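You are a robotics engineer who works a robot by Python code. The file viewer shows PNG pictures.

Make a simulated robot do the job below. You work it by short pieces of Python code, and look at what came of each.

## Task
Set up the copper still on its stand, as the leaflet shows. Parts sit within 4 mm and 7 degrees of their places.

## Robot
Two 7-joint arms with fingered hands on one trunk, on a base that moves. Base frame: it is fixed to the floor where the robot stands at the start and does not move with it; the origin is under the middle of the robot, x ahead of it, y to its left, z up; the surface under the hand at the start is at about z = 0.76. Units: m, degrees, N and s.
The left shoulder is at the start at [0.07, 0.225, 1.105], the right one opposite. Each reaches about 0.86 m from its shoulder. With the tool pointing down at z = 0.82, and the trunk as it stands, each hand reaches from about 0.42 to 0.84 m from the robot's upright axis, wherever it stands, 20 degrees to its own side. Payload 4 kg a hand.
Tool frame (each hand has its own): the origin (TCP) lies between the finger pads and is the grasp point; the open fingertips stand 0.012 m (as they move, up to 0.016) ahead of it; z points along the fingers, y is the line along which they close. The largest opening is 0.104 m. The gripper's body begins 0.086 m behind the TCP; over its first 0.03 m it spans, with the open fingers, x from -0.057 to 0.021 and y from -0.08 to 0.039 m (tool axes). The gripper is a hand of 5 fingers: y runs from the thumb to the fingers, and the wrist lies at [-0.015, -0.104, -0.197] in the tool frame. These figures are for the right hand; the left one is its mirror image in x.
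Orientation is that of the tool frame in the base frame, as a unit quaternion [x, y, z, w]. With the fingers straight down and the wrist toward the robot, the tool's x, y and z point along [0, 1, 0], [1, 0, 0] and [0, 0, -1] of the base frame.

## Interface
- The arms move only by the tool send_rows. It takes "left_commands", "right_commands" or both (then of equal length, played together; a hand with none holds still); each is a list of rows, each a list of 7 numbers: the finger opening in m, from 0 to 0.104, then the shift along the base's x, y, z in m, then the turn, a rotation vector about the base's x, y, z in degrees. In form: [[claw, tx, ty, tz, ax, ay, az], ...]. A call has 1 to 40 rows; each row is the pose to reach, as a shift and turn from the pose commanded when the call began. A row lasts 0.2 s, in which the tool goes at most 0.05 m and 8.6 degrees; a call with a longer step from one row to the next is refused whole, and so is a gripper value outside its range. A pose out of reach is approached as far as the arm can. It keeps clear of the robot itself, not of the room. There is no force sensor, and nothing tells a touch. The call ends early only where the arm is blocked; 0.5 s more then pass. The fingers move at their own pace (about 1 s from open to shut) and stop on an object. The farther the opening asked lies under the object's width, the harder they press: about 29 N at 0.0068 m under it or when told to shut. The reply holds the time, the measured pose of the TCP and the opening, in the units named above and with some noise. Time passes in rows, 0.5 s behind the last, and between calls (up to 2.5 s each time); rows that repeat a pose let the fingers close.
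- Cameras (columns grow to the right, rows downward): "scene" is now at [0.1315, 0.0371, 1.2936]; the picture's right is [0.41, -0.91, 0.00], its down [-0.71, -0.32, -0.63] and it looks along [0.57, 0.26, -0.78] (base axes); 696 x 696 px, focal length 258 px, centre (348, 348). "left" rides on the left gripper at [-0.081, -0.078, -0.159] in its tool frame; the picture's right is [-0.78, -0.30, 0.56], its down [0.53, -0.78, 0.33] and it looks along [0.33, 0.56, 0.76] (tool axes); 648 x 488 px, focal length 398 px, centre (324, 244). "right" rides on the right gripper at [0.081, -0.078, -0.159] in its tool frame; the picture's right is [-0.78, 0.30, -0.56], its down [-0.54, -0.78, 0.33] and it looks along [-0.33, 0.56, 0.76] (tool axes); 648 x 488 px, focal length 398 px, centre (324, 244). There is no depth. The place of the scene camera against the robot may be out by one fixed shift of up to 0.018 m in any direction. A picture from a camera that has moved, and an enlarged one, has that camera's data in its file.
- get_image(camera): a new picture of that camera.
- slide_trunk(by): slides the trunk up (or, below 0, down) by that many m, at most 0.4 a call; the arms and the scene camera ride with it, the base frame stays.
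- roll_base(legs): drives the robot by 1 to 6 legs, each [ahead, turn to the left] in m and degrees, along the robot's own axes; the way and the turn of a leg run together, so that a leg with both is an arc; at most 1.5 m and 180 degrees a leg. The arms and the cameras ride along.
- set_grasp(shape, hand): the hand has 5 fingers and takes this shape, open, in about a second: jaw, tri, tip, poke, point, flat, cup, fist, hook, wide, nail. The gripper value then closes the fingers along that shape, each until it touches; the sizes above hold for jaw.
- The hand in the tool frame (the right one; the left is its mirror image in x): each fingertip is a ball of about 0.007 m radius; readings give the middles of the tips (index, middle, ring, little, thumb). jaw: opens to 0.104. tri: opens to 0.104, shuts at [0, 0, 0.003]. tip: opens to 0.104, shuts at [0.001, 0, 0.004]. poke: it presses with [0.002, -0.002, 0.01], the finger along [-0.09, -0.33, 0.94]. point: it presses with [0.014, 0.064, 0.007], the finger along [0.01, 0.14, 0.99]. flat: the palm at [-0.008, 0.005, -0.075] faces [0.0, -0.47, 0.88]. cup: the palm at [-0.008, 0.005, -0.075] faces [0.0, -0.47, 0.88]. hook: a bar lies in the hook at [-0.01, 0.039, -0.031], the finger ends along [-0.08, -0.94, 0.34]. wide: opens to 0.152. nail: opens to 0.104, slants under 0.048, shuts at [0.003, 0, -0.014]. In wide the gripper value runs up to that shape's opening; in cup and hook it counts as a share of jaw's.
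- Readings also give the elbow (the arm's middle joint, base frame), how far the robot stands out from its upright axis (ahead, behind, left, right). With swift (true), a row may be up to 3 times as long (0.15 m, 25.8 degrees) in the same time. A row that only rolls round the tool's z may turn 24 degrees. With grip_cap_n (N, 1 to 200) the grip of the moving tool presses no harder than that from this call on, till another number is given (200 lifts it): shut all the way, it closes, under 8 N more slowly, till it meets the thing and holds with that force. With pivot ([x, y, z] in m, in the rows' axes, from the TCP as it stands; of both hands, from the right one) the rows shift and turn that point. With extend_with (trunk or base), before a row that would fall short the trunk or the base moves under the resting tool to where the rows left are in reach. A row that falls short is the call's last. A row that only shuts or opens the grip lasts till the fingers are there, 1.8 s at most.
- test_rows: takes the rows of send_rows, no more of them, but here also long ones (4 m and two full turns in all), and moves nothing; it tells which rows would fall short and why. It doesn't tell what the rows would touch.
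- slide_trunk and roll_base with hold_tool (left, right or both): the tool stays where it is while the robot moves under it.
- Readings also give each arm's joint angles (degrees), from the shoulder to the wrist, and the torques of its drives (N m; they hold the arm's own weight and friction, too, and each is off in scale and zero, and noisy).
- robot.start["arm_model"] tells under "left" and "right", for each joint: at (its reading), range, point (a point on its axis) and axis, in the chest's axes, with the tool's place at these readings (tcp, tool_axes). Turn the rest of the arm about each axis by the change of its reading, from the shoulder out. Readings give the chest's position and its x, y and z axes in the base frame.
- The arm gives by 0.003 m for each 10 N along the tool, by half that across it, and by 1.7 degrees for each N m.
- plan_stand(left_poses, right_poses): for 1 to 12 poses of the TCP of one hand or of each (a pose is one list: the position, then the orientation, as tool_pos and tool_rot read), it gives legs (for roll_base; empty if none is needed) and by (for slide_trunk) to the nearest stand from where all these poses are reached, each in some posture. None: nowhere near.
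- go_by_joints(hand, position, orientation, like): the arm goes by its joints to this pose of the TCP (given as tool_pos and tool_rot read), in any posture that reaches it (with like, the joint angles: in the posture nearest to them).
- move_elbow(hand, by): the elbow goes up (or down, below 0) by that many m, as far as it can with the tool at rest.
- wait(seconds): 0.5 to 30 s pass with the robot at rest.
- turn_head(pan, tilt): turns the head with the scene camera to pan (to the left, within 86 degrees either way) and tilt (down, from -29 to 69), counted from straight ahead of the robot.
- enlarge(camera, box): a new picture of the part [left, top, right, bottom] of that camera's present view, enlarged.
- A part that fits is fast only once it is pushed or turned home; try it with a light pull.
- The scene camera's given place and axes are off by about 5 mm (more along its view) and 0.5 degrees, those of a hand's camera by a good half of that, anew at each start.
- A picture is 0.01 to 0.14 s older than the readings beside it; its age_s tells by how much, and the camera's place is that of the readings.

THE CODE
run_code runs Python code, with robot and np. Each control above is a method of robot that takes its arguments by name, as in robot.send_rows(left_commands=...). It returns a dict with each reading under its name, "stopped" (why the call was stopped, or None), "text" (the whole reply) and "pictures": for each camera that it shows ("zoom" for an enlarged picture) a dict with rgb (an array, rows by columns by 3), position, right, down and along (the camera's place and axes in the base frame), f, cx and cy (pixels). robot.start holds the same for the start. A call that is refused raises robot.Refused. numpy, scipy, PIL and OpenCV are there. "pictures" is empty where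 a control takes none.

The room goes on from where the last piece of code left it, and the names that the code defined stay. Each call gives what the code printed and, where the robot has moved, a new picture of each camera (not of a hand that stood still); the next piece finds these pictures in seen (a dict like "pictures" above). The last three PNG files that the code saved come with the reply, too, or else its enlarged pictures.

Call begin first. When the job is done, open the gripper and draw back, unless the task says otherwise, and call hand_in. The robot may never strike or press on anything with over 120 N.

Request:
begin()

```text
The code runs in /workdir/runs/start0.
clock: 0.0
left_tool_pos: [0.4346, 0.4278, 1.0521]
left_tool_rot: [0.706, 0.708, 0.0, 0.001]
left_finger_gap: 0.1036
left_shape: jaw
left_fingertips: [[-0.0062, 0.0576, 0.0031], [0.0103, 0.0592, 0.0047], [0.0276, 0.0603, 0.0002], [0.0423, 0.0571, -0.0199], [0.0003, -0.0593, 0.0022]]
left_joint angles: [20.3, 80.2, 15.2, 117.1, 80.9, -92.7, 24.2]
left_joint torques: [6.81, 18.0, 7.48, -0.23, -0.31, 0.92, 0.02]
left_elbow: [0.1058, 0.5511, 1.0654]
right_tool_pos: [0.4375, 0.054, 1.1583]
right_tool_rot: [0.707, 0.707, 0.001, 0.0]
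right_finger_gap: 0.1036
right_shape: jaw
right_fingertips: [[0.0055, 0.0585, 0.0035], [-0.0113, 0.0589, 0.0042], [-0.0285, 0.0585, -0.0002], [-0.0435, 0.0573, -0.0188], [0.0002, -0.0597, 0.0021]]
right_joint angles: [110.5, 5.8, -64.4, 98.2, 75.7, -115.2, 85.5]
right_joint torques: [15.44, 1.28, 6.56, -3.21, -0.78, 0.07, 0.04]
right_elbow: [0.3772, -0.2404, 1.2284]
trunk travel left (down, up): [-0.6, 0.34]
robot x, y, heading: [0.0023, 0.0016, -0.2]
stands out: [0.513, 0.27, 0.621, 0.308]
chest position: [-0.0002, -0.0002, 1.1045]
chest axes: [[1.0, 0.0, -0.0002], [0.0, 1.0, -0.0002], [0.0002, 0.0002, 1.0]]
head pan, tilt: [24.5, 51.3]
at 0 s; pictures: scene, right, left
```

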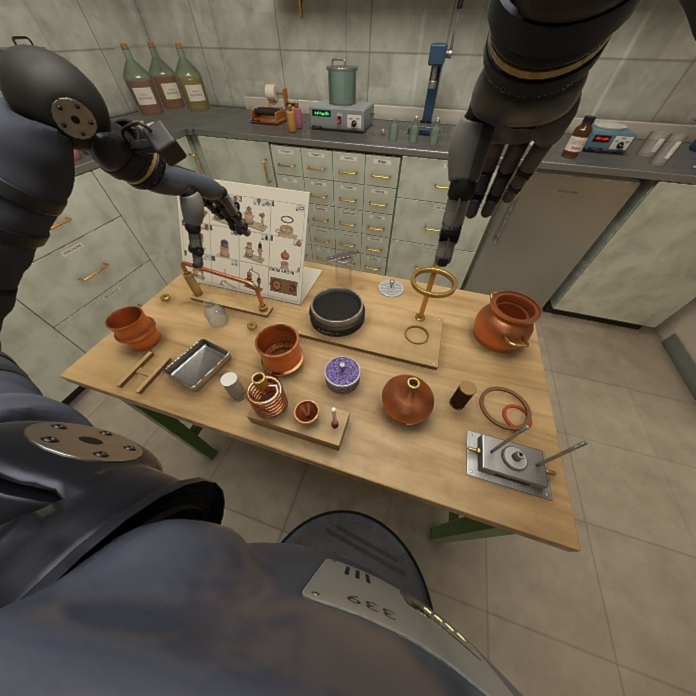

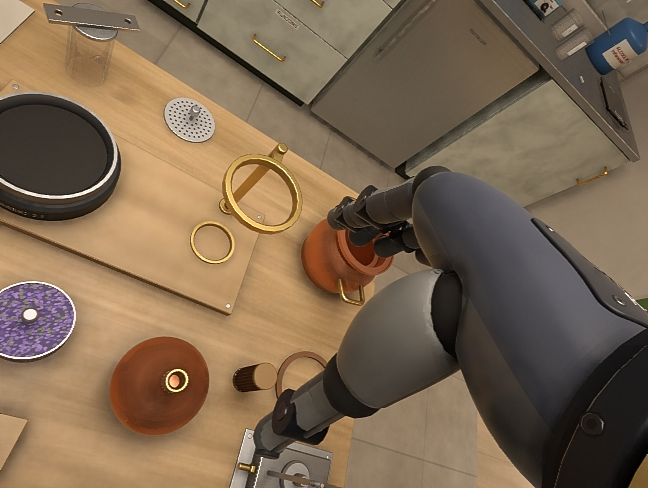

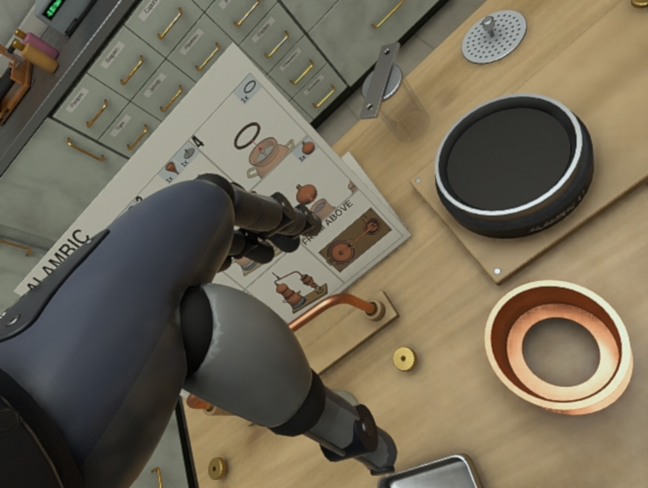

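```python
print(robot.start.keys())
print(robot.start['arm_model'])
from PIL import Image
def save(p,name):
    Image.fromarray(p['rgb']).save(name)
r=robot.enlarge(camera='scene',box=[170,170,330,330]); save(r['pictures']['zoom'],'a.png'); print(r['text']); print({k:v for k,v in r['pictures']['zoom'].items() if k!='rgb'}, r['pictures']['zoom']['rgb'].shape)
r=robot.enlarge(camera='scene',box=[90,250,330,490]); save(r['pictures']['zoom'],'b.png')
r=robot.enlarge(camera='scene',box=[310,240,590,520]); save(r['pictures']['zoom'],'c.png')
```

```text
dict_keys(['stopped', 'text', 'clock', 'left_tool_pos', 'left_tool_rot', 'left_finger_gap', 'left_shape', 'left_fingertips', 'left_joint angles', 'left_joint torques', 'left_elbow', 'right_tool_pos', 'right_tool_rot', 'right_finger_gap', 'right_shape', 'right_fingertips', 'right_joint angles', 'right_joint torques', 'right_elbow', 'trunk travel left (down, up)', 'robot x, y, heading', 'stands out', 'chest position', 'chest axes', 'head pan, tilt', 'pictures', 'arm_model'])
{'left': {'at': [20.27, 80.22, 15.24, 117.13, 80.89, -92.74, 24.22], 'range': [[-66.0, 170.0], [-23.0, 147.0], [-147.0, 147.0], [2.0, 144.0], [-164.0, 164.0], [-115.0, 115.0], [-172.0, 172.0]], 'point': [[0.0698, 0.1548, 0.0001], [0.0698, 0.2248, 0.0001], [0.0757, 0.3223, -0.0156], [0.1056, 0.5509, -0.0408], [0.1833, 0.5282, 0.0198], [0.3306, 0.4418, 0.1434], [0.3637, 0.4418, 0.0995]], 'axis': [[0.0, -1.0, -0.0002], [0.938, -0.0001, 0.3467], [-0.0589, -0.9855, 0.159], [0.5762, -0.1636, -0.8008], [-0.6987, 0.4098, -0.5865], [-0.3275, -0.912, -0.247], [-0.6019, -0.0001, 0.7985]], 'slides': [False, False, False, False, False, False, False], 'tcp': [0.4351, 0.4268, -0.0538], 'tool_axes': [[0.0, 1.0, 0.0001], [1.0, 0.0, 0.0002], [0.0002, 0.0001, -1.0]]}, 'right':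 {'at': [110.5, 5.78, -64.35, 98.23, 75.68, -115.17, 85.49], 'range': [[-66.0, 170.0], [-23.0, 147.0], [-147.0, 147.0], [2.0, 144.0], [-164.0, 164.0], [-115.0, 115.0], [-172.0, 172.0]], 'point': [[0.0698, -0.1552, 0.0], [0.0698, -0.2252, 0.0], [0.1621, -0.2352, 0.0345], [0.376, -0.2405, 0.1238], [0.3745, -0.1505, 0.1699], [0.3325, 0.0397, 0.2507], [0.3656, 0.0397, 0.2067]], 'axis': [[0.0, -1.0, -0.0002], [0.3504, 0.0002, -0.9366], [0.9319, -0.1007, 0.3486], [-0.3567, -0.4308, 0.829], [-0.1994, 0.902, 0.3829], [0.7961, -0.0788, 0.6], [0.6019, 0.0006, -0.7986]], 'slides': [False, False, False, False, False, False, False], 'tcp': [0.4369, 0.0548, 0.0534], 'tool_axes': [[-0.0003, 1.0, 0.0006], [1.0, 0.0003, 0.0001], [0.0001, 0.0006, -1.0]]}}
4.35 times; it has an f, cx and cy of its own
{'position': array([0.1315, 0.0371, 1.2936]), 'right': array([ 4.140e-01, -9.103e-01,  1.000e-04]), 'down': array([-0.7103, -0.3232, -0.6253]), 'along': array([ 0.5693,  0.2588, -0.7804]), 'f': 1121.7, 'cx': 774.3, 'cy': 774.3, 'age_s': 0.033} (696, 696, 3)
at 0 s; pictures: a.png, b.png, c.png
```

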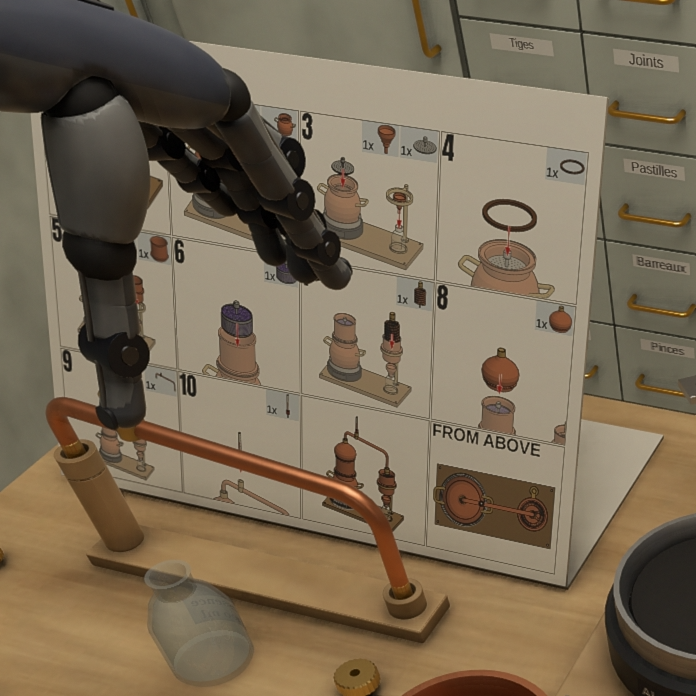

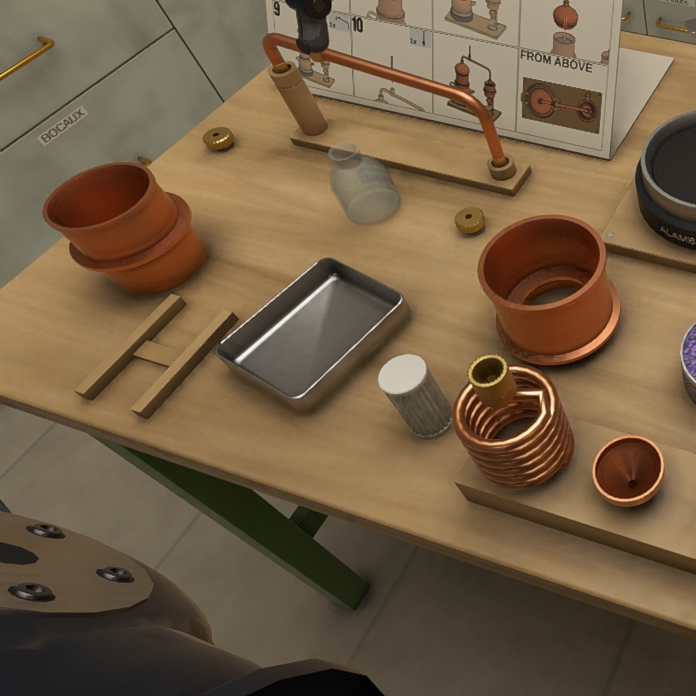

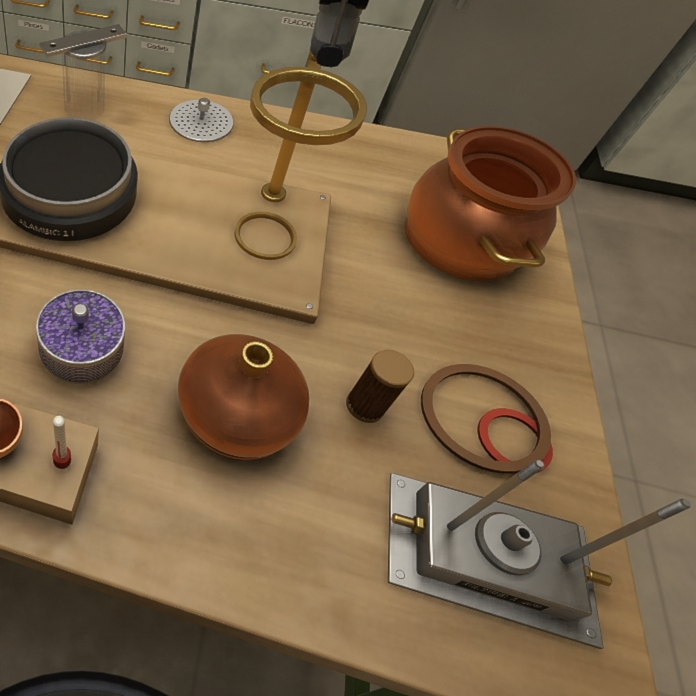

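```python
from scipy.spatial.transform import Rotation as R
import cv2
rows=[[0.104,-0.02*i/8,0.12*i/8,0.14*i/8,0,0,0] for i in range(1,9)]
r=robot.send_rows(left_commands=rows); print(r['text'])
r=robot.enlarge(camera='scene',box=[175,175,315,315]); save(r['pictures']['zoom'],'a.png')
r=robot.enlarge(camera='scene',box=[175,175,255,255]); save(r['pictures']['zoom'],'b.png')
r=robot.enlarge(camera='scene',box=[175,230,255,310]); save(r['pictures']['zoom'],'c.png')
```

```text
clock: 2.0
left_tool_pos: [0.415, 0.5461, 1.192]
left_tool_rot: [0.707, 0.707, -0.001, 0.001]
left_finger_gap: 0.1036
left_shape: jaw
left_fingertips: [[-0.0062, 0.0576, 0.0031], [0.0103, 0.0592, 0.0047], [0.0276, 0.0603, 0.0002], [0.0423, 0.0571, -0.0199], [0.0003, -0.0593, 0.0022]]
left_joint angles: [16.1, 106.1, 18.6, 84.4, 105.4, -88.5, -0.4]
left_joint torques: [5.29, 20.12, 7.48, -0.67, -0.09, 0.95, 0.03]
left_elbow: [0.0614, 0.539, 1.2049]
right_tool_pos: [0.4374, 0.0543, 1.1582]
right_tool_rot: [0.707, 0.707, 0.001, 0.0]
right_finger_gap: 0.1036
right_shape: jaw
right_fingertips: [[0.0055, 0.0585, 0.0035], [-0.0113, 0.0589, 0.0042], [-0.0285, 0.0585, -0.0002], [-0.0435, 0.0573, -0.0188], [0.0002, -0.0597, 0.0021]]
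right_joint angles: [110.5, 5.7, -64.4, 98.2, 75.6, -115.1, 85.5]
right_joint torques: [15.32, 1.58, 6.27, -3.47, -0.77, 0.03, 0.02]
right_elbow: [0.3772, -0.2404, 1.2284]
left joints allow a turn about the tool's z of: [70.0, -140.0]
trunk travel left (down, up): [-0.6, 0.34]
robot x, y, heading: [0.0023, 0.0016, -0.2]
stands out: [0.513, 0.27, 0.617, 0.308]
chest position: [-0.0005, -0.0001, 1.1045]
chest axes: [[1.0, 0.0, 0.0001], [0.0, 1.0, -0.0003], [-0.0001, 0.0003, 1.0]]
head pan, tilt: [24.5, 51.3]
at 2 s; pictures: scene, left, a.png, b.png, c.png
```

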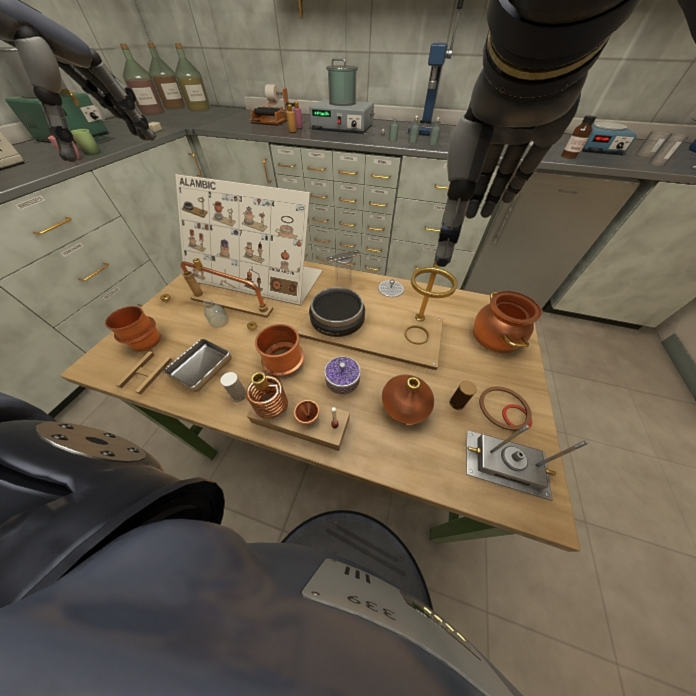

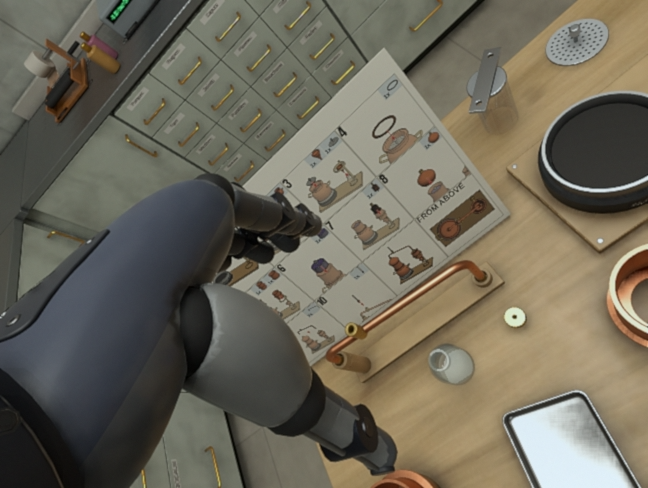

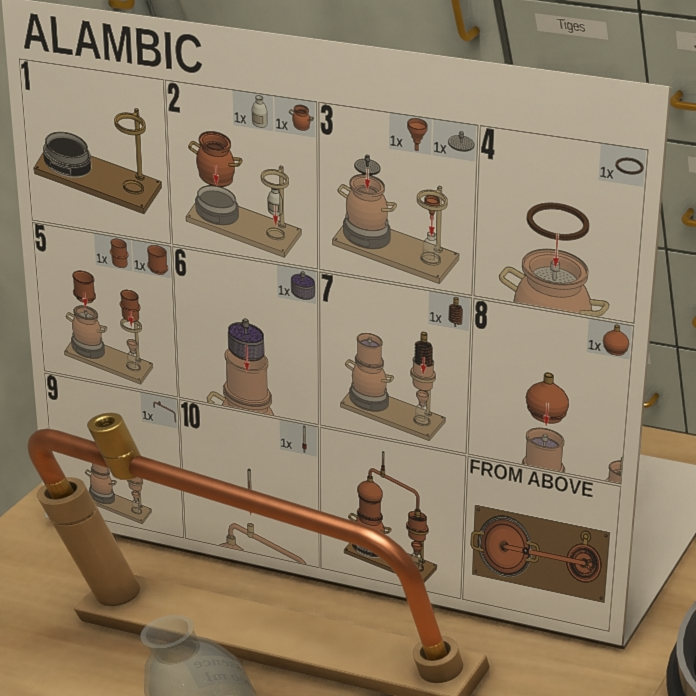

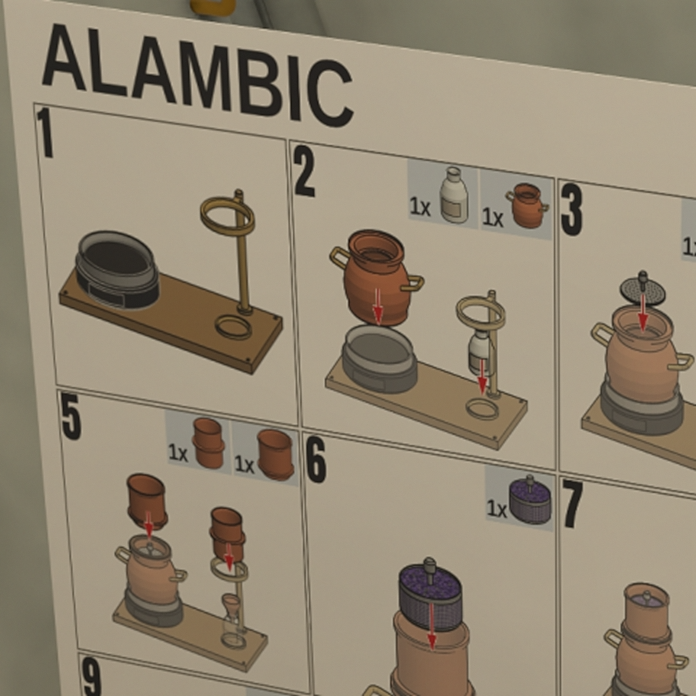

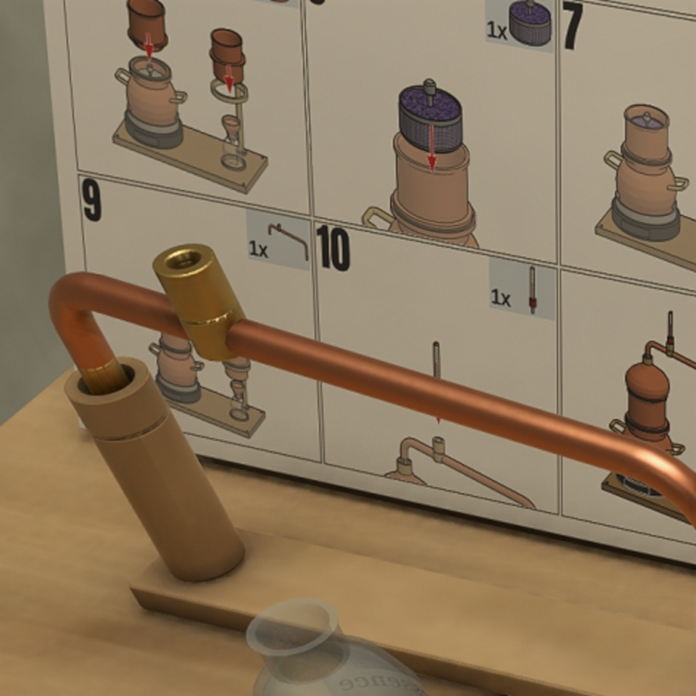

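```python
r=robot.enlarge(camera='scene',box=[235,190,310,265]); save(r['pictures']['zoom'],'a.png')
r=robot.enlarge(camera='scene',box=[235,235,310,310]); save(r['pictures']['zoom'],'b.png')
r=robot.enlarge(camera='left',box=[340,120,510,290]); save(r['pictures']['zoom'],'c.png')
```

```text
at 2 s; pictures: a.png, b.png, c.png
```

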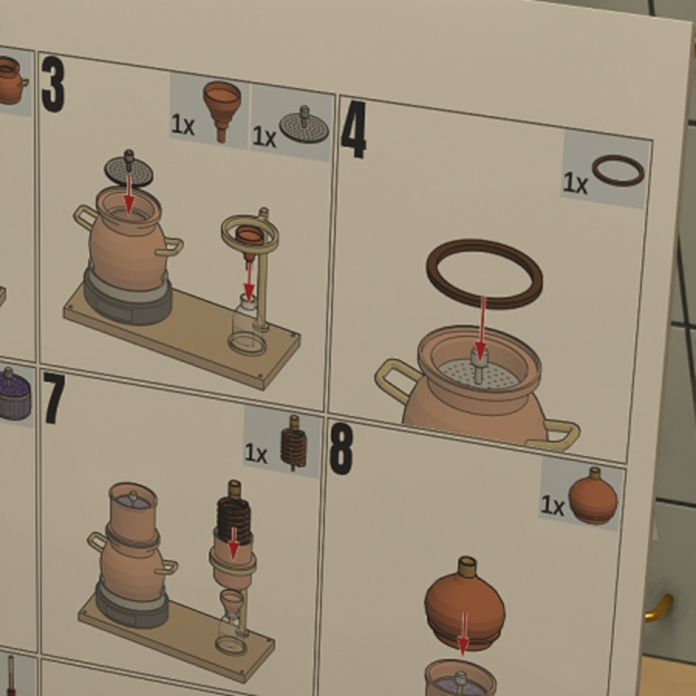

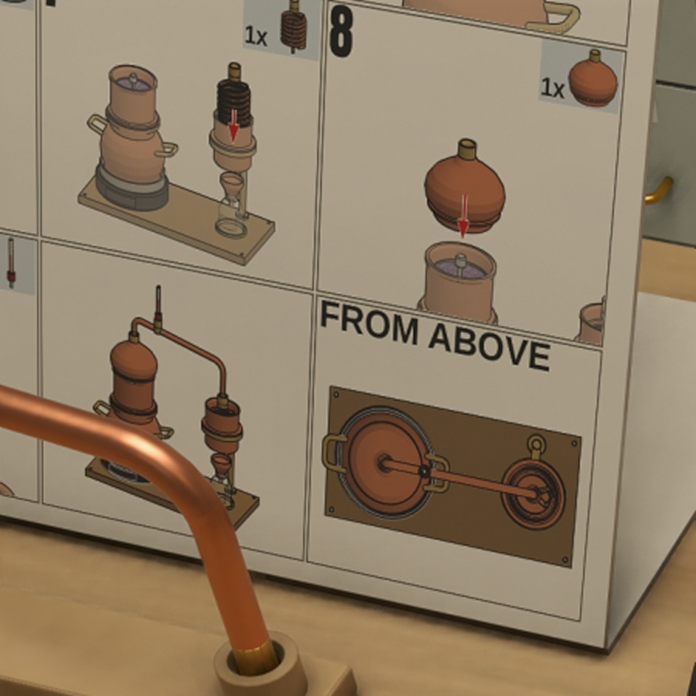

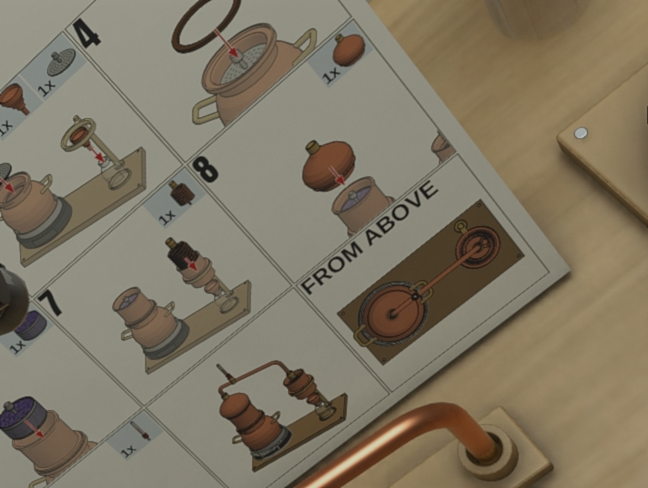

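```python
import pickle, os
PICS={}
def zoom(cam,box,name):
    r=robot.enlarge(camera=cam,box=[int(b) for b in box]); p=r['pictures']['zoom']; save(p,name+'.png'); PICS[name]=p; return p
zoom('scene',[440,360,556,476],'s_rings')
zoom('scene',[450,270,566,386],'s_pot')
zoom('scene',[238,345,354,461],'s_holder')
```

```text
at 2 s; pictures: s_rings.png, s_pot.png, s_holder.png
```

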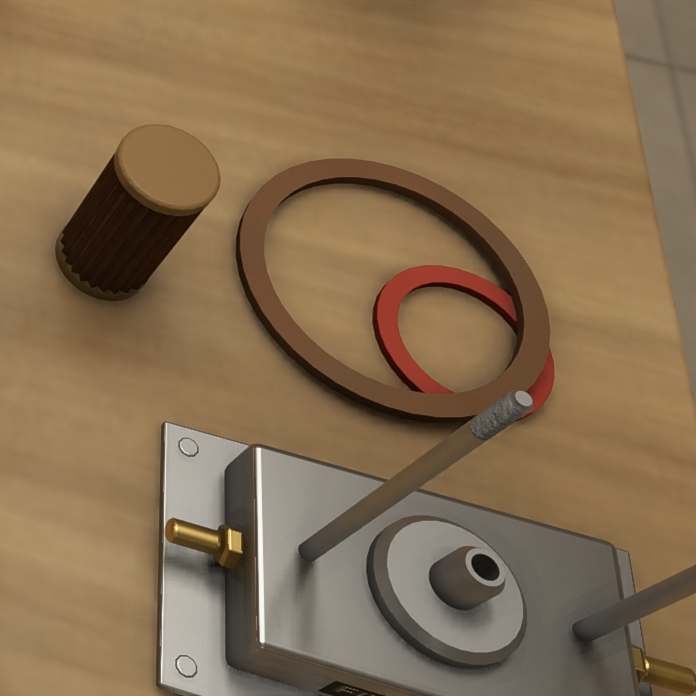

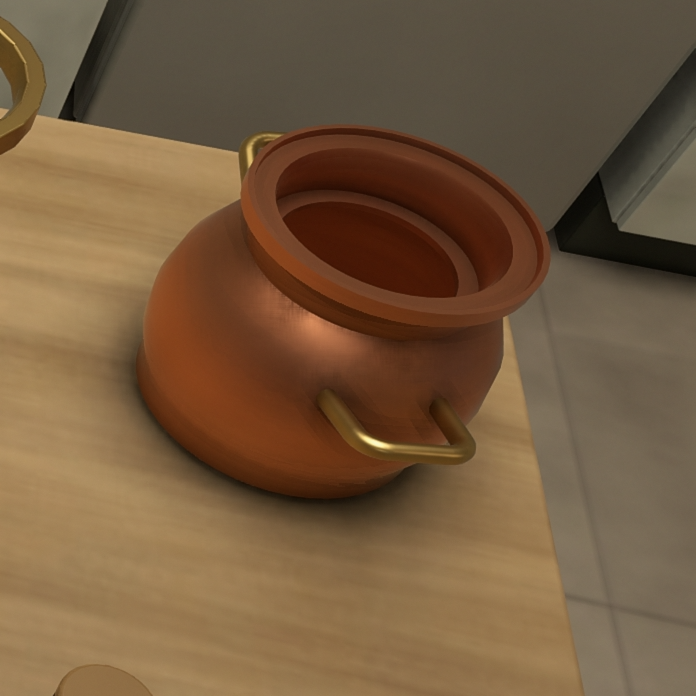

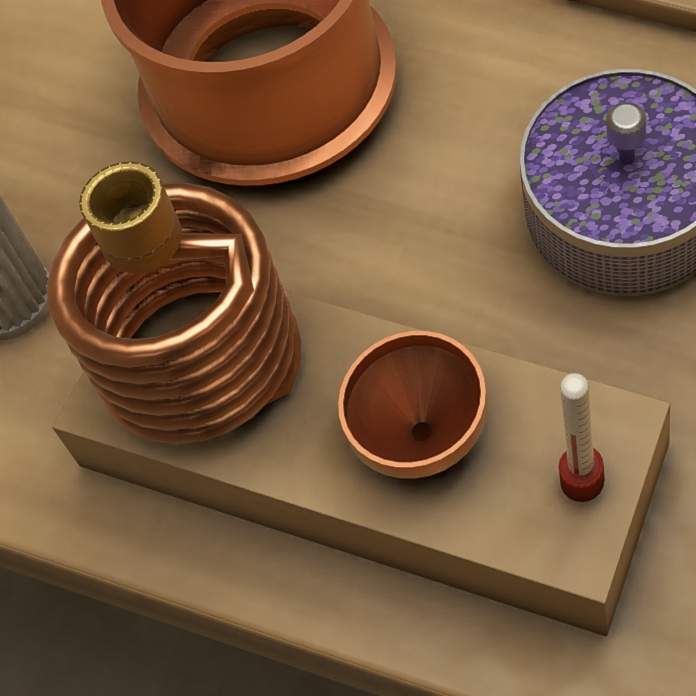

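```python
zoom('scene',[360,255,476,371],'s_ring')
zoom('scene',[250,275,366,391],'s_col')
zoom('scene',[95,285,211,401],'s_cup')
```

```text
at 2 s; pictures: s_ring.png, s_col.png, s_cup.png
```

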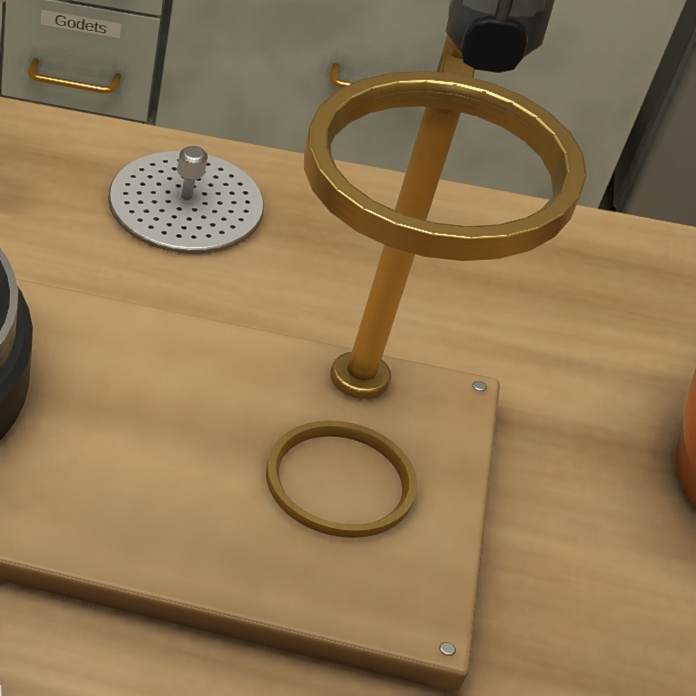

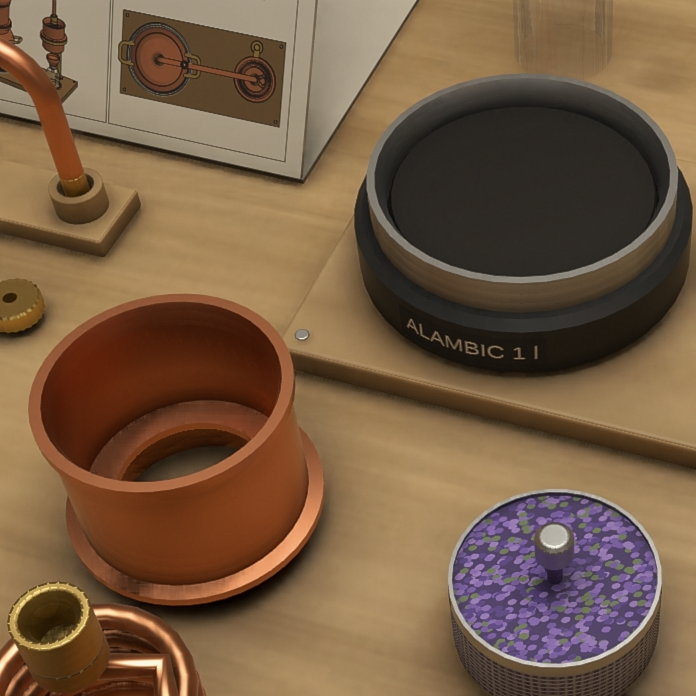

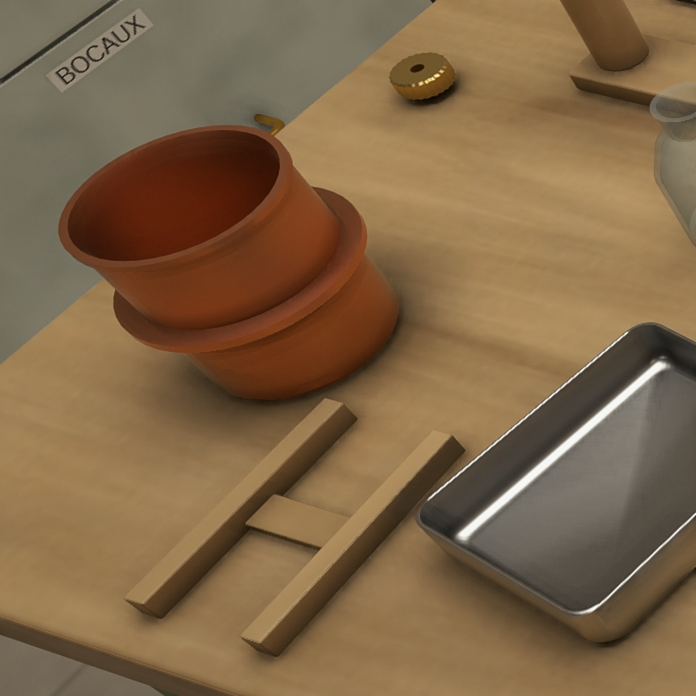

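```python
def ray(p,u,v):
    d=np.array(p['along'])+np.array(p['right'])*(u-p['cx'])/p['f']+np.array(p['down'])*(v-p['cy'])/p['f']
    return np.array(p['position']),d/np.linalg.norm(d)
def onz(p,u,v,z):
    o,d=ray(p,u,v); return o+d*(z-o[2])/d[2]
def proj(p,X):
    X=np.asarray(X,float)-np.array(p['position'])
    z=X@np.array(p['along'])
    return np.stack([p['cx']+p['f']*(X@np.array(p['right']))/z,p['cy']+p['f']*(X@np.array(p['down']))/z],-1)
def tri(obs):
    A=np.zeros((3,3));b=np.zeros(3);rs=[]
    for p,u,v in obs:
        o,d=ray(p,u,v);M=np.eye(3)-np.outer(d,d);A+=M;b+=M@o;rs.append((o,M))
    X=np.linalg.solve(A,b)
    return X,[float(np.linalg.norm(M@(X-o))) for o,M in rs]
np.set_printoptions(precision=4,suppress=True,linewidth=160)
S0=robot.start['pictures']['scene']; R0=robot.start['pictures']['right']; L0=robot.start['pictures']['left']
for n,(u,v,z) in dict(tab_nl=(62,376,.76),tab_nr=(579,548,.76),tab_fr=(535,300,.76),heater=(337,307,.80),smallring=(416,335,.775),sieve=(391,288,.76),pot=(503,335,.76),gasket=(505,408,.76),onion=(407,407,.76),basket=(342,381,.76),col=(282,360,.76),coil=(270,405,.78),funnel=(307,412,.80),thermo=(334,424,.79),cup=(143,340,.76),bottle=(219,319,.76),pipeL=(197,296,.77),pipeR=(263,308,.77),leafR=(300,305,.76)).items():
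    print(n,onz(S0,u,v,z))
print(tri([(PICS['s_ring'],479,386),(R0,261,215)]), tri([(PICS['s_ring'],447,649),(R0,228,306)]), tri([(PICS['s_col'],302,335),(L0,497,271)]))
print(tri([(PICS['s_ring'],193,154),(R0,196,108),(L0,488,21)]))
```

```text
tab_nl [0.1523 0.8127 0.76  ]
tab_nr [ 0.2957 -0.3033  0.76  ]
tab_fr [ 0.9365 -0.237   0.76  ]
heater [0.6132 0.2901 0.8   ]
smallring [0.6261 0.0614 0.775 ]
sieve [0.8069 0.1902 0.76  ]
pot [ 0.74   -0.1567  0.76  ]
gasket [ 0.5096 -0.1765  0.76  ]
onion [0.4213 0.0236 0.76  ]
basket [0.4222 0.1851 0.76  ]
col [0.4151 0.3513 0.76  ]
coil [0.292  0.2958 0.78  ]
funnel [0.3041 0.2077 0.8   ]
thermo [0.3077 0.1483 0.79  ]
cup [0.3154 0.7329 0.76  ]
bottle [0.4637 0.601  0.76  ]
pipeL [0.5077 0.7228 0.77  ]
pipeR [0.5475 0.5036 0.77  ]
leafR [0.6134 0.4176 0.76  ]
(array([0.7596, 0.0134, 0.733 ]), [0.0006092753377420847, 0.0006092753377420283]) (array([ 0.5806, -0.006 ,  0.742 ]), [0.001144799490160534, 0.0011447994901604968]) (array([0.5204, 0.3612, 0.7605]), [0.0006173367400577357, 0.0006173367400578426])
(array([0.8284, 0.1957, 0.776 ]), [0.0026294403368789863, 0.005895359597885374, 0.003567939076963564])
at 2 s; pictures: none, as the robot has not moved
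```

```python
LOG=[]
def st():
    global last
    last=robot.wait(seconds=0.5); return last
def pose(r,h): return np.array(r[h+'_tool_pos']),R.from_quat(r[h+'_tool_rot'])
DOWN=R.from_matrix(np.array([[0,1,0],[1,0,0],[0,0,-1]]).T)
def ori(yaw=0,pitch=0,roll=0):
    # pitch>0: fingers swing forward (away from wrist side); roll about base x; then yaw about z
    return R.from_euler('z',yaw,degrees=True)*R.from_euler('x',roll,degrees=True)*R.from_euler('y',-pitch,degrees=True)*DOWN
CMD={'left':[np.array([0.4150,0.5468,1.1915]),DOWN,0.104],'right':[np.array([0.4372,0.0545,1.158]),DOWN,0.104]}
def mkrows(h,wps,step=0.035,astep=6.5,ease=True):
    p0,R0_,g0=CMD[h]; rows=[]; p,Rr,g=p0,R0_,g0
    for (q,Q,gg) in wps:
        q=p if q is None else np.array(q,float); Q=Rr if Q is None else Q; gg=g if gg is None else gg
        rv=(Q*Rr.inv()).as_rotvec(); d=np.linalg.norm(q-p); a=np.degrees(np.linalg.norm(rv))
        n=max(1,int(np.ceil(max(d/step,a/astep)-1e-9)))
        if ease and n>=2:
            w=np.array([0.35,0.75]+[1]*(n-1)+[0.65,0.3]); ts=np.cumsum(w)/w.sum()
        else: ts=np.arange(1,n+1)/n
        for t in ts:
            pp=p+(q-p)*t; RR=R.from_rotvec(rv*t)*Rr
            rows.append((pp,RR,g+(gg-g)*t))
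        p,Rr,g=q,Q,gg
    return rows
def rel(h,rows):
    p0,R0_,g0=CMD[h]
    return [[float(g)]+[float(x) for x in (p-p0)]+[float(x) for x in (Q*R0_.inv()).as_rotvec(degrees=True)] for p,Q,g in rows]
def brief(r,h):
    p,Q=pose(r,h); e=(Q*CMD[h][1].inv()).as_rotvec(degrees=True)
    print(h,'pos',p,'err mm',np.round((p-CMD[h][0])*1000,1),'deg',np.round(e,2),'gap',r[h+'_finger_gap'],'q',r[h+'_joint angles'],'trunk',r['chest position'][2],'stop',r['stopped'])
class Halt(Exception): pass
def play(h,rows,quiet=False,**kw):
    global last
    for i in range(0,len(rows),40):
        ch=rows[i:i+40]
        r=robot.send_rows(**{h+'_commands':rel(h,ch)},**kw); last=r
        CMD[h]=list(ch[-1])
        p,Q=pose(r,h)
        if r['stopped'] or np.linalg.norm(p-CMD[h][0])>0.012:
            print(r['text']); brief(r,h); raise Halt(str(r['stopped']))
    if not quiet: brief(r,h)
    return r
def mv(h,p=None,Q=None,g=None,step=0.035,astep=6.5,quiet=False,**kw):
    return play(h,mkrows(h,[(p,Q,g)],step,astep),quiet,**kw)
def test(h,wps):
    rows=mkrows(h,wps,0.08,20,ease=False)
    r=robot.test_rows(**{h+'_commands':rel(h,rows)}); return r['text']
print(test('right',[([0.45,-0.15,1.12],ori(0,0),None),([0.40,-0.15,1.05],ori(40,-15),None),([0.45,-0.1,1.05],ori(60,0),None),([0.35,0.0,1.02],ori(30,-25),None)]))
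print(test('left',[([0.40,0.45,1.12],ori(0,0),None),([0.35,0.45,1.05],ori(-40,-15),None),([0.4,0.4,1.05],ori(-60,0),None),([0.35,0.3,1.02],ori(-30,-25),None)]))
r=robot.get_image(camera='right'); print(r.keys()); print(r['text']); print({k:v for k,v in r['pictures']['right'].items() if k!='rgb'})
for i in range(6):
    r=st(); print(r['right_tool_pos'],r['right_tool_rot'],r['left_tool_pos'],r['left_tool_rot'],r['chest position'], r['pictures'].keys())
```

```text
every row is in reach
right fingertips at the last pose, as now bent (base frame): [[0.391, 0.031, 0.993], [0.4, 0.017, 0.992], [0.41, 0.003, 0.995], [0.423, -0.007, 1.013], [0.303, -0.027, 1.043]]
every row is in reach
left fingertips at the last pose, as now bent (base frame): [[0.392, 0.269, 0.992], [0.401, 0.284, 0.991], [0.411, 0.297, 0.994], [0.423, 0.307, 1.013], [0.303, 0.327, 1.043]]
dict_keys(['stopped', 'text', 'taken', 'pictures'])
taken
{'position': array([0.3594, 0.1359, 1.3184]), 'right': array([ 0.2963, -0.7758,  0.5571]), 'down': array([-0.7772, -0.5349, -0.3314]), 'along': array([ 0.5551, -0.3349, -0.7614]), 'f': 398.3, 'cx': 324.0, 'cy': 244.0, 'age_s': 0.029}
[0.4375, 0.0542, 1.1582] [0.707, 0.707, 0.001, 0.0] [0.4151, 0.5464, 1.1918] [0.706, 0.708, 0.0, 0.001] [-0.0003, -0.0002, 1.1045] dict_keys([])
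[0.4376, 0.0542, 1.1581] [0.707, 0.707, 0.001, 0.0] [0.4152, 0.5463, 1.1918] [0.706, 0.708, 0.0, 0.001] [-0.0003, -0.0002, 1.1045] dict_keys([])
[0.4376, 0.0542, 1.1581] [0.707, 0.707, 0.001, 0.0] [0.4152, 0.5463, 1.1917] [0.706, 0.708, 0.0, 0.001] [-0.0003, -0.0002, 1.1045] dict_keys([])
[0.4376, 0.0542, 1.1581] [0.707, 0.707, 0.001, 0.0] [0.4152, 0.5463, 1.1917] [0.706, 0.708, 0.0, 0.001] [-0.0003, -0.0002, 1.1045] dict_keys([])
[0.4376, 0.0542, 1.1581] [0.707, 0.707, 0.001, 0.0] [0.4152, 0.5463, 1.1917] [0.706, 0.708, 0.0, 0.001] [-0.0003, -0.0002, 1.1045] dict_keys([])
[0.4376, 0.0542, 1.1581] [0.707, 0.707, 0.001, 0.0] [0.4152, 0.5463, 1.1917] [0.706, 0.708, 0.0, 0.001] [-0.0003, -0.0002, 1.1045] dict_keys([])
at 5 s; pictures: scene
```

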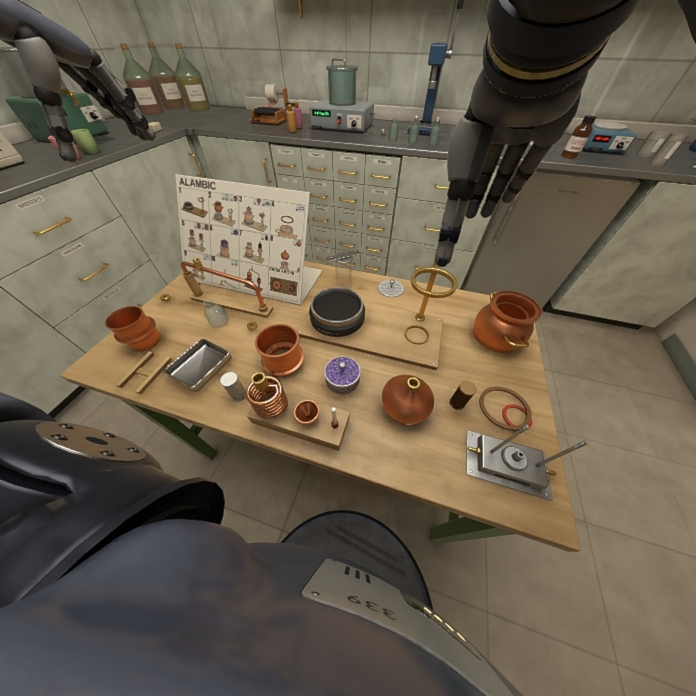

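```python
VIEWS=[]
def snap(cam,name=None,keep=True):
    global last
    r=robot.get_image(camera=cam); p=dict(r['pictures'][cam]); p['cam']=cam
    p['rd']={k:v for k,v in last.items() if k not in('pictures','text')}
    if keep: VIEWS.append(p)
    if name: save(p,name+'.png'); PICS[name]=p
    return p
def zoom(cam,box,name):
    r=robot.enlarge(camera=cam,box=[int(round(b)) for b in box]); p=dict(r['pictures']['zoom']); p['cam']=cam
    p['rd']={k:v for k,v in last.items() if k not in('pictures','text')}
    save(p,name+'.png'); PICS[name]=p; return p
def sheet(ps,name,cols=3,sc=0.6):
    ims=[cv2.resize(p['rgb'] if isinstance(p,dict) else p,None,fx=sc,fy=sc,interpolation=cv2.INTER_AREA) for p in ps]
    H=max(i.shape[0] for i in ims);W=max(i.shape[1] for i in ims)
    o=np.zeros((H*((len(ims)+cols-1)//cols),W*cols,3),np.uint8)
    for k,i in enumerate(ims): o[(k//cols)*H:(k//cols)*H+i.shape[0],(k%cols)*W:(k%cols)*W+i.shape[1]]=i
    Image.fromarray(o).save(name+'.png')
CMD['right'][0]=np.array([0.4376,0.0542,1.1581]); CMD['left'][0]=np.array([0.4152,0.5463,1.1917])
snap('right');snap('left');snap('scene')
for p,Q in [([0.45,-0.15,1.12],ori(10,0)),([0.40,-0.15,1.05],ori(40,-15)),([0.48,-0.12,1.07],ori(65,0)),([0.55,-0.05,1.10],ori(85,0)),([0.45,0.05,1.07],ori(55,-10)),([0.35,0.0,1.02],ori(30,-25)),([0.38,-0.2,1.02],ori(0,-20)),([0.42,-0.25,1.08],ori(45,10))]:
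    mv('right',p,Q); st(); snap('right')
snap('scene')
sheet([v for v in VIEWS if v['cam']=='right'],'a')
```

```text
right pos [ 0.4494 -0.1489  1.12  ] err mm [-0.6  1.1  0. ] deg [ 0.16  0.01 -0.02] gap 0.1036 q [110.6, 48.8, -70.3, 120.6, 86.8, -96.0, 61.9] trunk 1.1049 stop None
right pos [ 0.3986 -0.1512  1.0499] err mm [-1.4 -1.2 -0.1] deg [-0.15 -0.11 -0.21] gap 0.1036 q [102.3, 51.3, -70.6, 122.4, 100.0, -91.6, 34.3] trunk 1.1025 stop None
right pos [ 0.4791 -0.1189  1.0699] err mm [-0.9  1.1 -0.1] deg [ 0.2  -0.16  0.04] gap 0.1036 q [93.5, 47.7, -64.2, 107.0, 103.0, -79.2, -2.3] trunk 1.1025 stop None
right pos [ 0.5485 -0.0483  1.0999] err mm [-1.5  1.7 -0.1] deg [-0.34  0.13  0.19] gap 0.1036 q [96.7, 26.0, -64.5, 76.5, 108.8, -87.3, -28.8] trunk 1.1036 stop None
right pos [0.4494 0.0512 1.069 ] err mm [-0.6  1.2 -1. ] deg [ 0.04  0.07 -0.17] gap 0.1036 q [104.6, 17.9, -75.6, 98.9, 94.0, -82.3, 29.4] trunk 1.106 stop None
right pos [0.3484 0.0019 1.0211] err mm [-1.6  1.9  1.1] deg [ 0.08 -0.2   0.05] gap 0.1036 q [108.0, 20.9, -81.1, 116.2, 100.6, -91.3, 67.0] trunk 1.1041 stop None
right pos [ 0.3803 -0.2005  1.0189] err mm [ 0.3 -0.5 -1.1] deg [-0.16  0.2   0.03] gap 0.1036 q [109.2, 59.1, -82.2, 129.0, 97.1, -97.0, 70.2] trunk 1.1022 stop None
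right pos [ 0.4197 -0.2484  1.0817] err mm [-0.3  1.6  1.7] deg [ 0.01  0.17 -0.09] gap 0.1036 q [101.6, 82.6, -70.9, 125.4, 108.4, -66.8, 2.3] trunk 1.1076 stop None
at 26 s; pictures: scene, right, a.png
```

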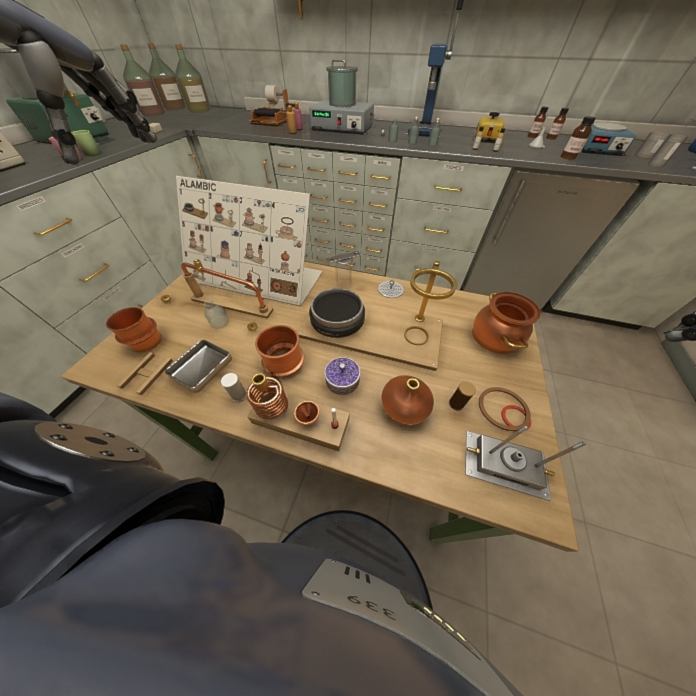

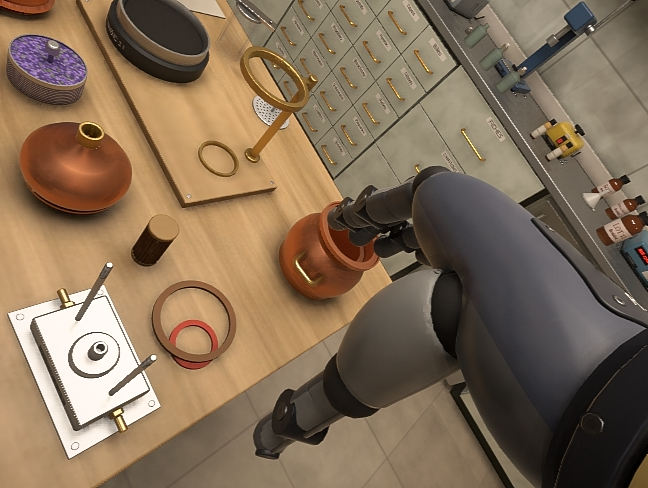

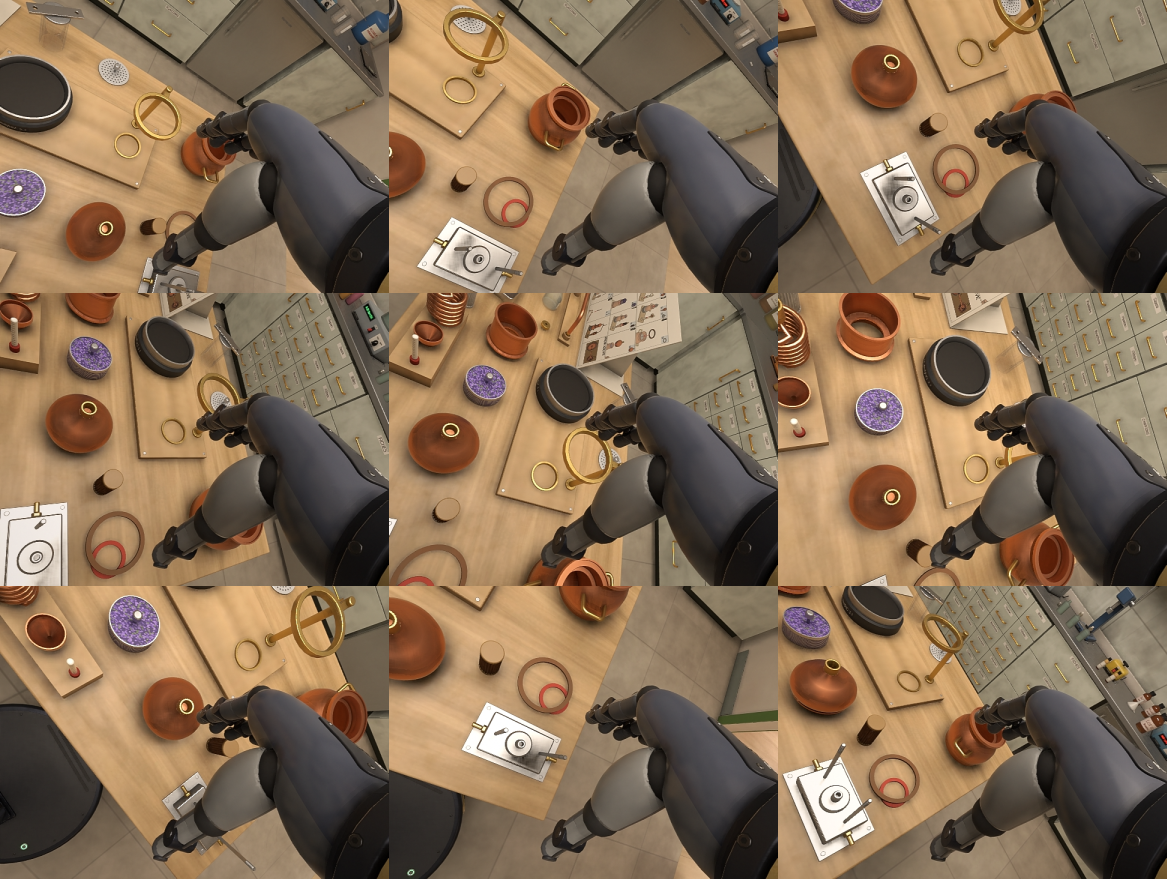

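```python
for p,Q in [([0.38,0.52,1.12],ori(0,-10)),([0.33,0.62,1.08],ori(10,-25)),([0.38,0.62,1.10],ori(-35,-15)),([0.40,0.45,1.07],ori(-45,-10)),([0.50,0.36,1.10],ori(-75,0)),([0.45,0.25,1.07],ori(-50,-10)),([0.36,0.22,1.04],ori(-25,-20)),([0.45,0.15,1.10],ori(-10,-5)),([0.36,0.40,1.06],ori(-20,-15))]:
    mv('left',p,Q); st(); snap('left')
mv('left',[0.33,0.62,1.15],ori(0,0)); st(); snap('left')
for pan,tilt in [(0,55),(-20,45),(45,50),(15,35),(20,62),(20,50)]:
    last=robot.turn_head(pan=pan,tilt=tilt); st(); p=snap('scene'); print(last['head pan, tilt'],p['position'])
sheet([v for v in VIEWS if v['cam']=='left'],'a',cols=4,sc=0.5)
```

```text
left pos [0.3808 0.5216 1.1211] err mm [0.8 1.6 1.1] deg [-0.07 -0.35  0.17] gap 0.1036 q [31.9, 90.2, 11.1, 97.2, 92.1, -105.5, 7.6] trunk 1.1065 stop None
left pos [0.33   0.6224 1.0791] err mm [ 0.   2.4 -0.9] deg [0.16 0.01 0.1 ] gap 0.1036 q [30.0, 108.3, -15.0, 80.0, 104.3, -96.3, -4.7] trunk 1.107 stop None
left pos [0.3796 0.6202 1.099 ] err mm [-0.4  0.2 -1. ] deg [ 0.14 -0.22 -0.04] gap 0.1036 q [3.6, 106.8, 11.5, 66.3, 118.1, -96.9, -51.5] trunk 1.107 stop None
left pos [0.4003 0.4504 1.0689] err mm [ 0.3  0.4 -1.1] deg [-0.02  0.19  0.11] gap 0.1036 q [13.0, 100.1, 9.6, 99.5, 118.7, -87.5, -30.8] trunk 1.1062 stop None
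left pos [0.4988 0.3601 1.0988] err mm [-1.2  0.1 -1.2] deg [-0.13  0.1  -0.18] gap 0.1036 q [-31.6, 122.3, 37.3, 79.2, 150.5, -80.7, -66.9] trunk 1.1045 stop None
left pos [0.4499 0.2504 1.0709] err mm [-0.1  0.4  0.9] deg [ 0.05 -0.09  0.13] gap 0.1036 q [-16.5, 130.7, 27.4, 110.1, 137.5, -56.5, -20.0] trunk 1.1045 stop None
left pos [0.3622 0.2211 1.0372] err mm [ 2.2  1.1 -2.8] deg [-0.13 -0.12 -0.03] gap 0.1036 q [-8.0, 133.9, 26.3, 129.3, 125.6, -57.4, 24.4] trunk 1.1038 stop None
left pos [0.4502 0.151  1.0984] err mm [ 0.2  1.  -1.6] deg [0.06 0.04 0.09] gap 0.1036 q [-23.3, 139.0, 50.1, 119.0, 109.4, -60.7, 55.5] trunk 1.1036 stop None
left pos [0.3611 0.4025 1.0582] err mm [ 1.1  2.5 -1.8] deg [-0.22  0.14  0.07] gap 0.1036 q [-3.6, 89.0, 38.7, 117.2, 102.7, -99.6, 10.2] trunk 1.1039 stop None
left pos [0.3293 0.6204 1.149 ] err mm [-0.7  0.4 -1. ] deg [-0.08  0.24 -0.  ] gap 0.1036 q [4.4, 83.3, 57.9, 84.1, 81.2, -114.5, -12.6] trunk 1.104 stop None
[0.0, 54.9] [ 0.1347 -0.0001  1.2865]
[-20.0, 45.0] [ 0.1409 -0.0331  1.3023]
[45.0, 50.0] [0.1144 0.0642 1.2941]
[14.9, 35.1] [0.1522 0.0272 1.3198]
[20.1, 61.9] [0.1202 0.0255 1.2768]
[20.1, 50.1] [0.1354 0.0311 1.2939]
at 64 s; pictures: scene, left, a.png
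```

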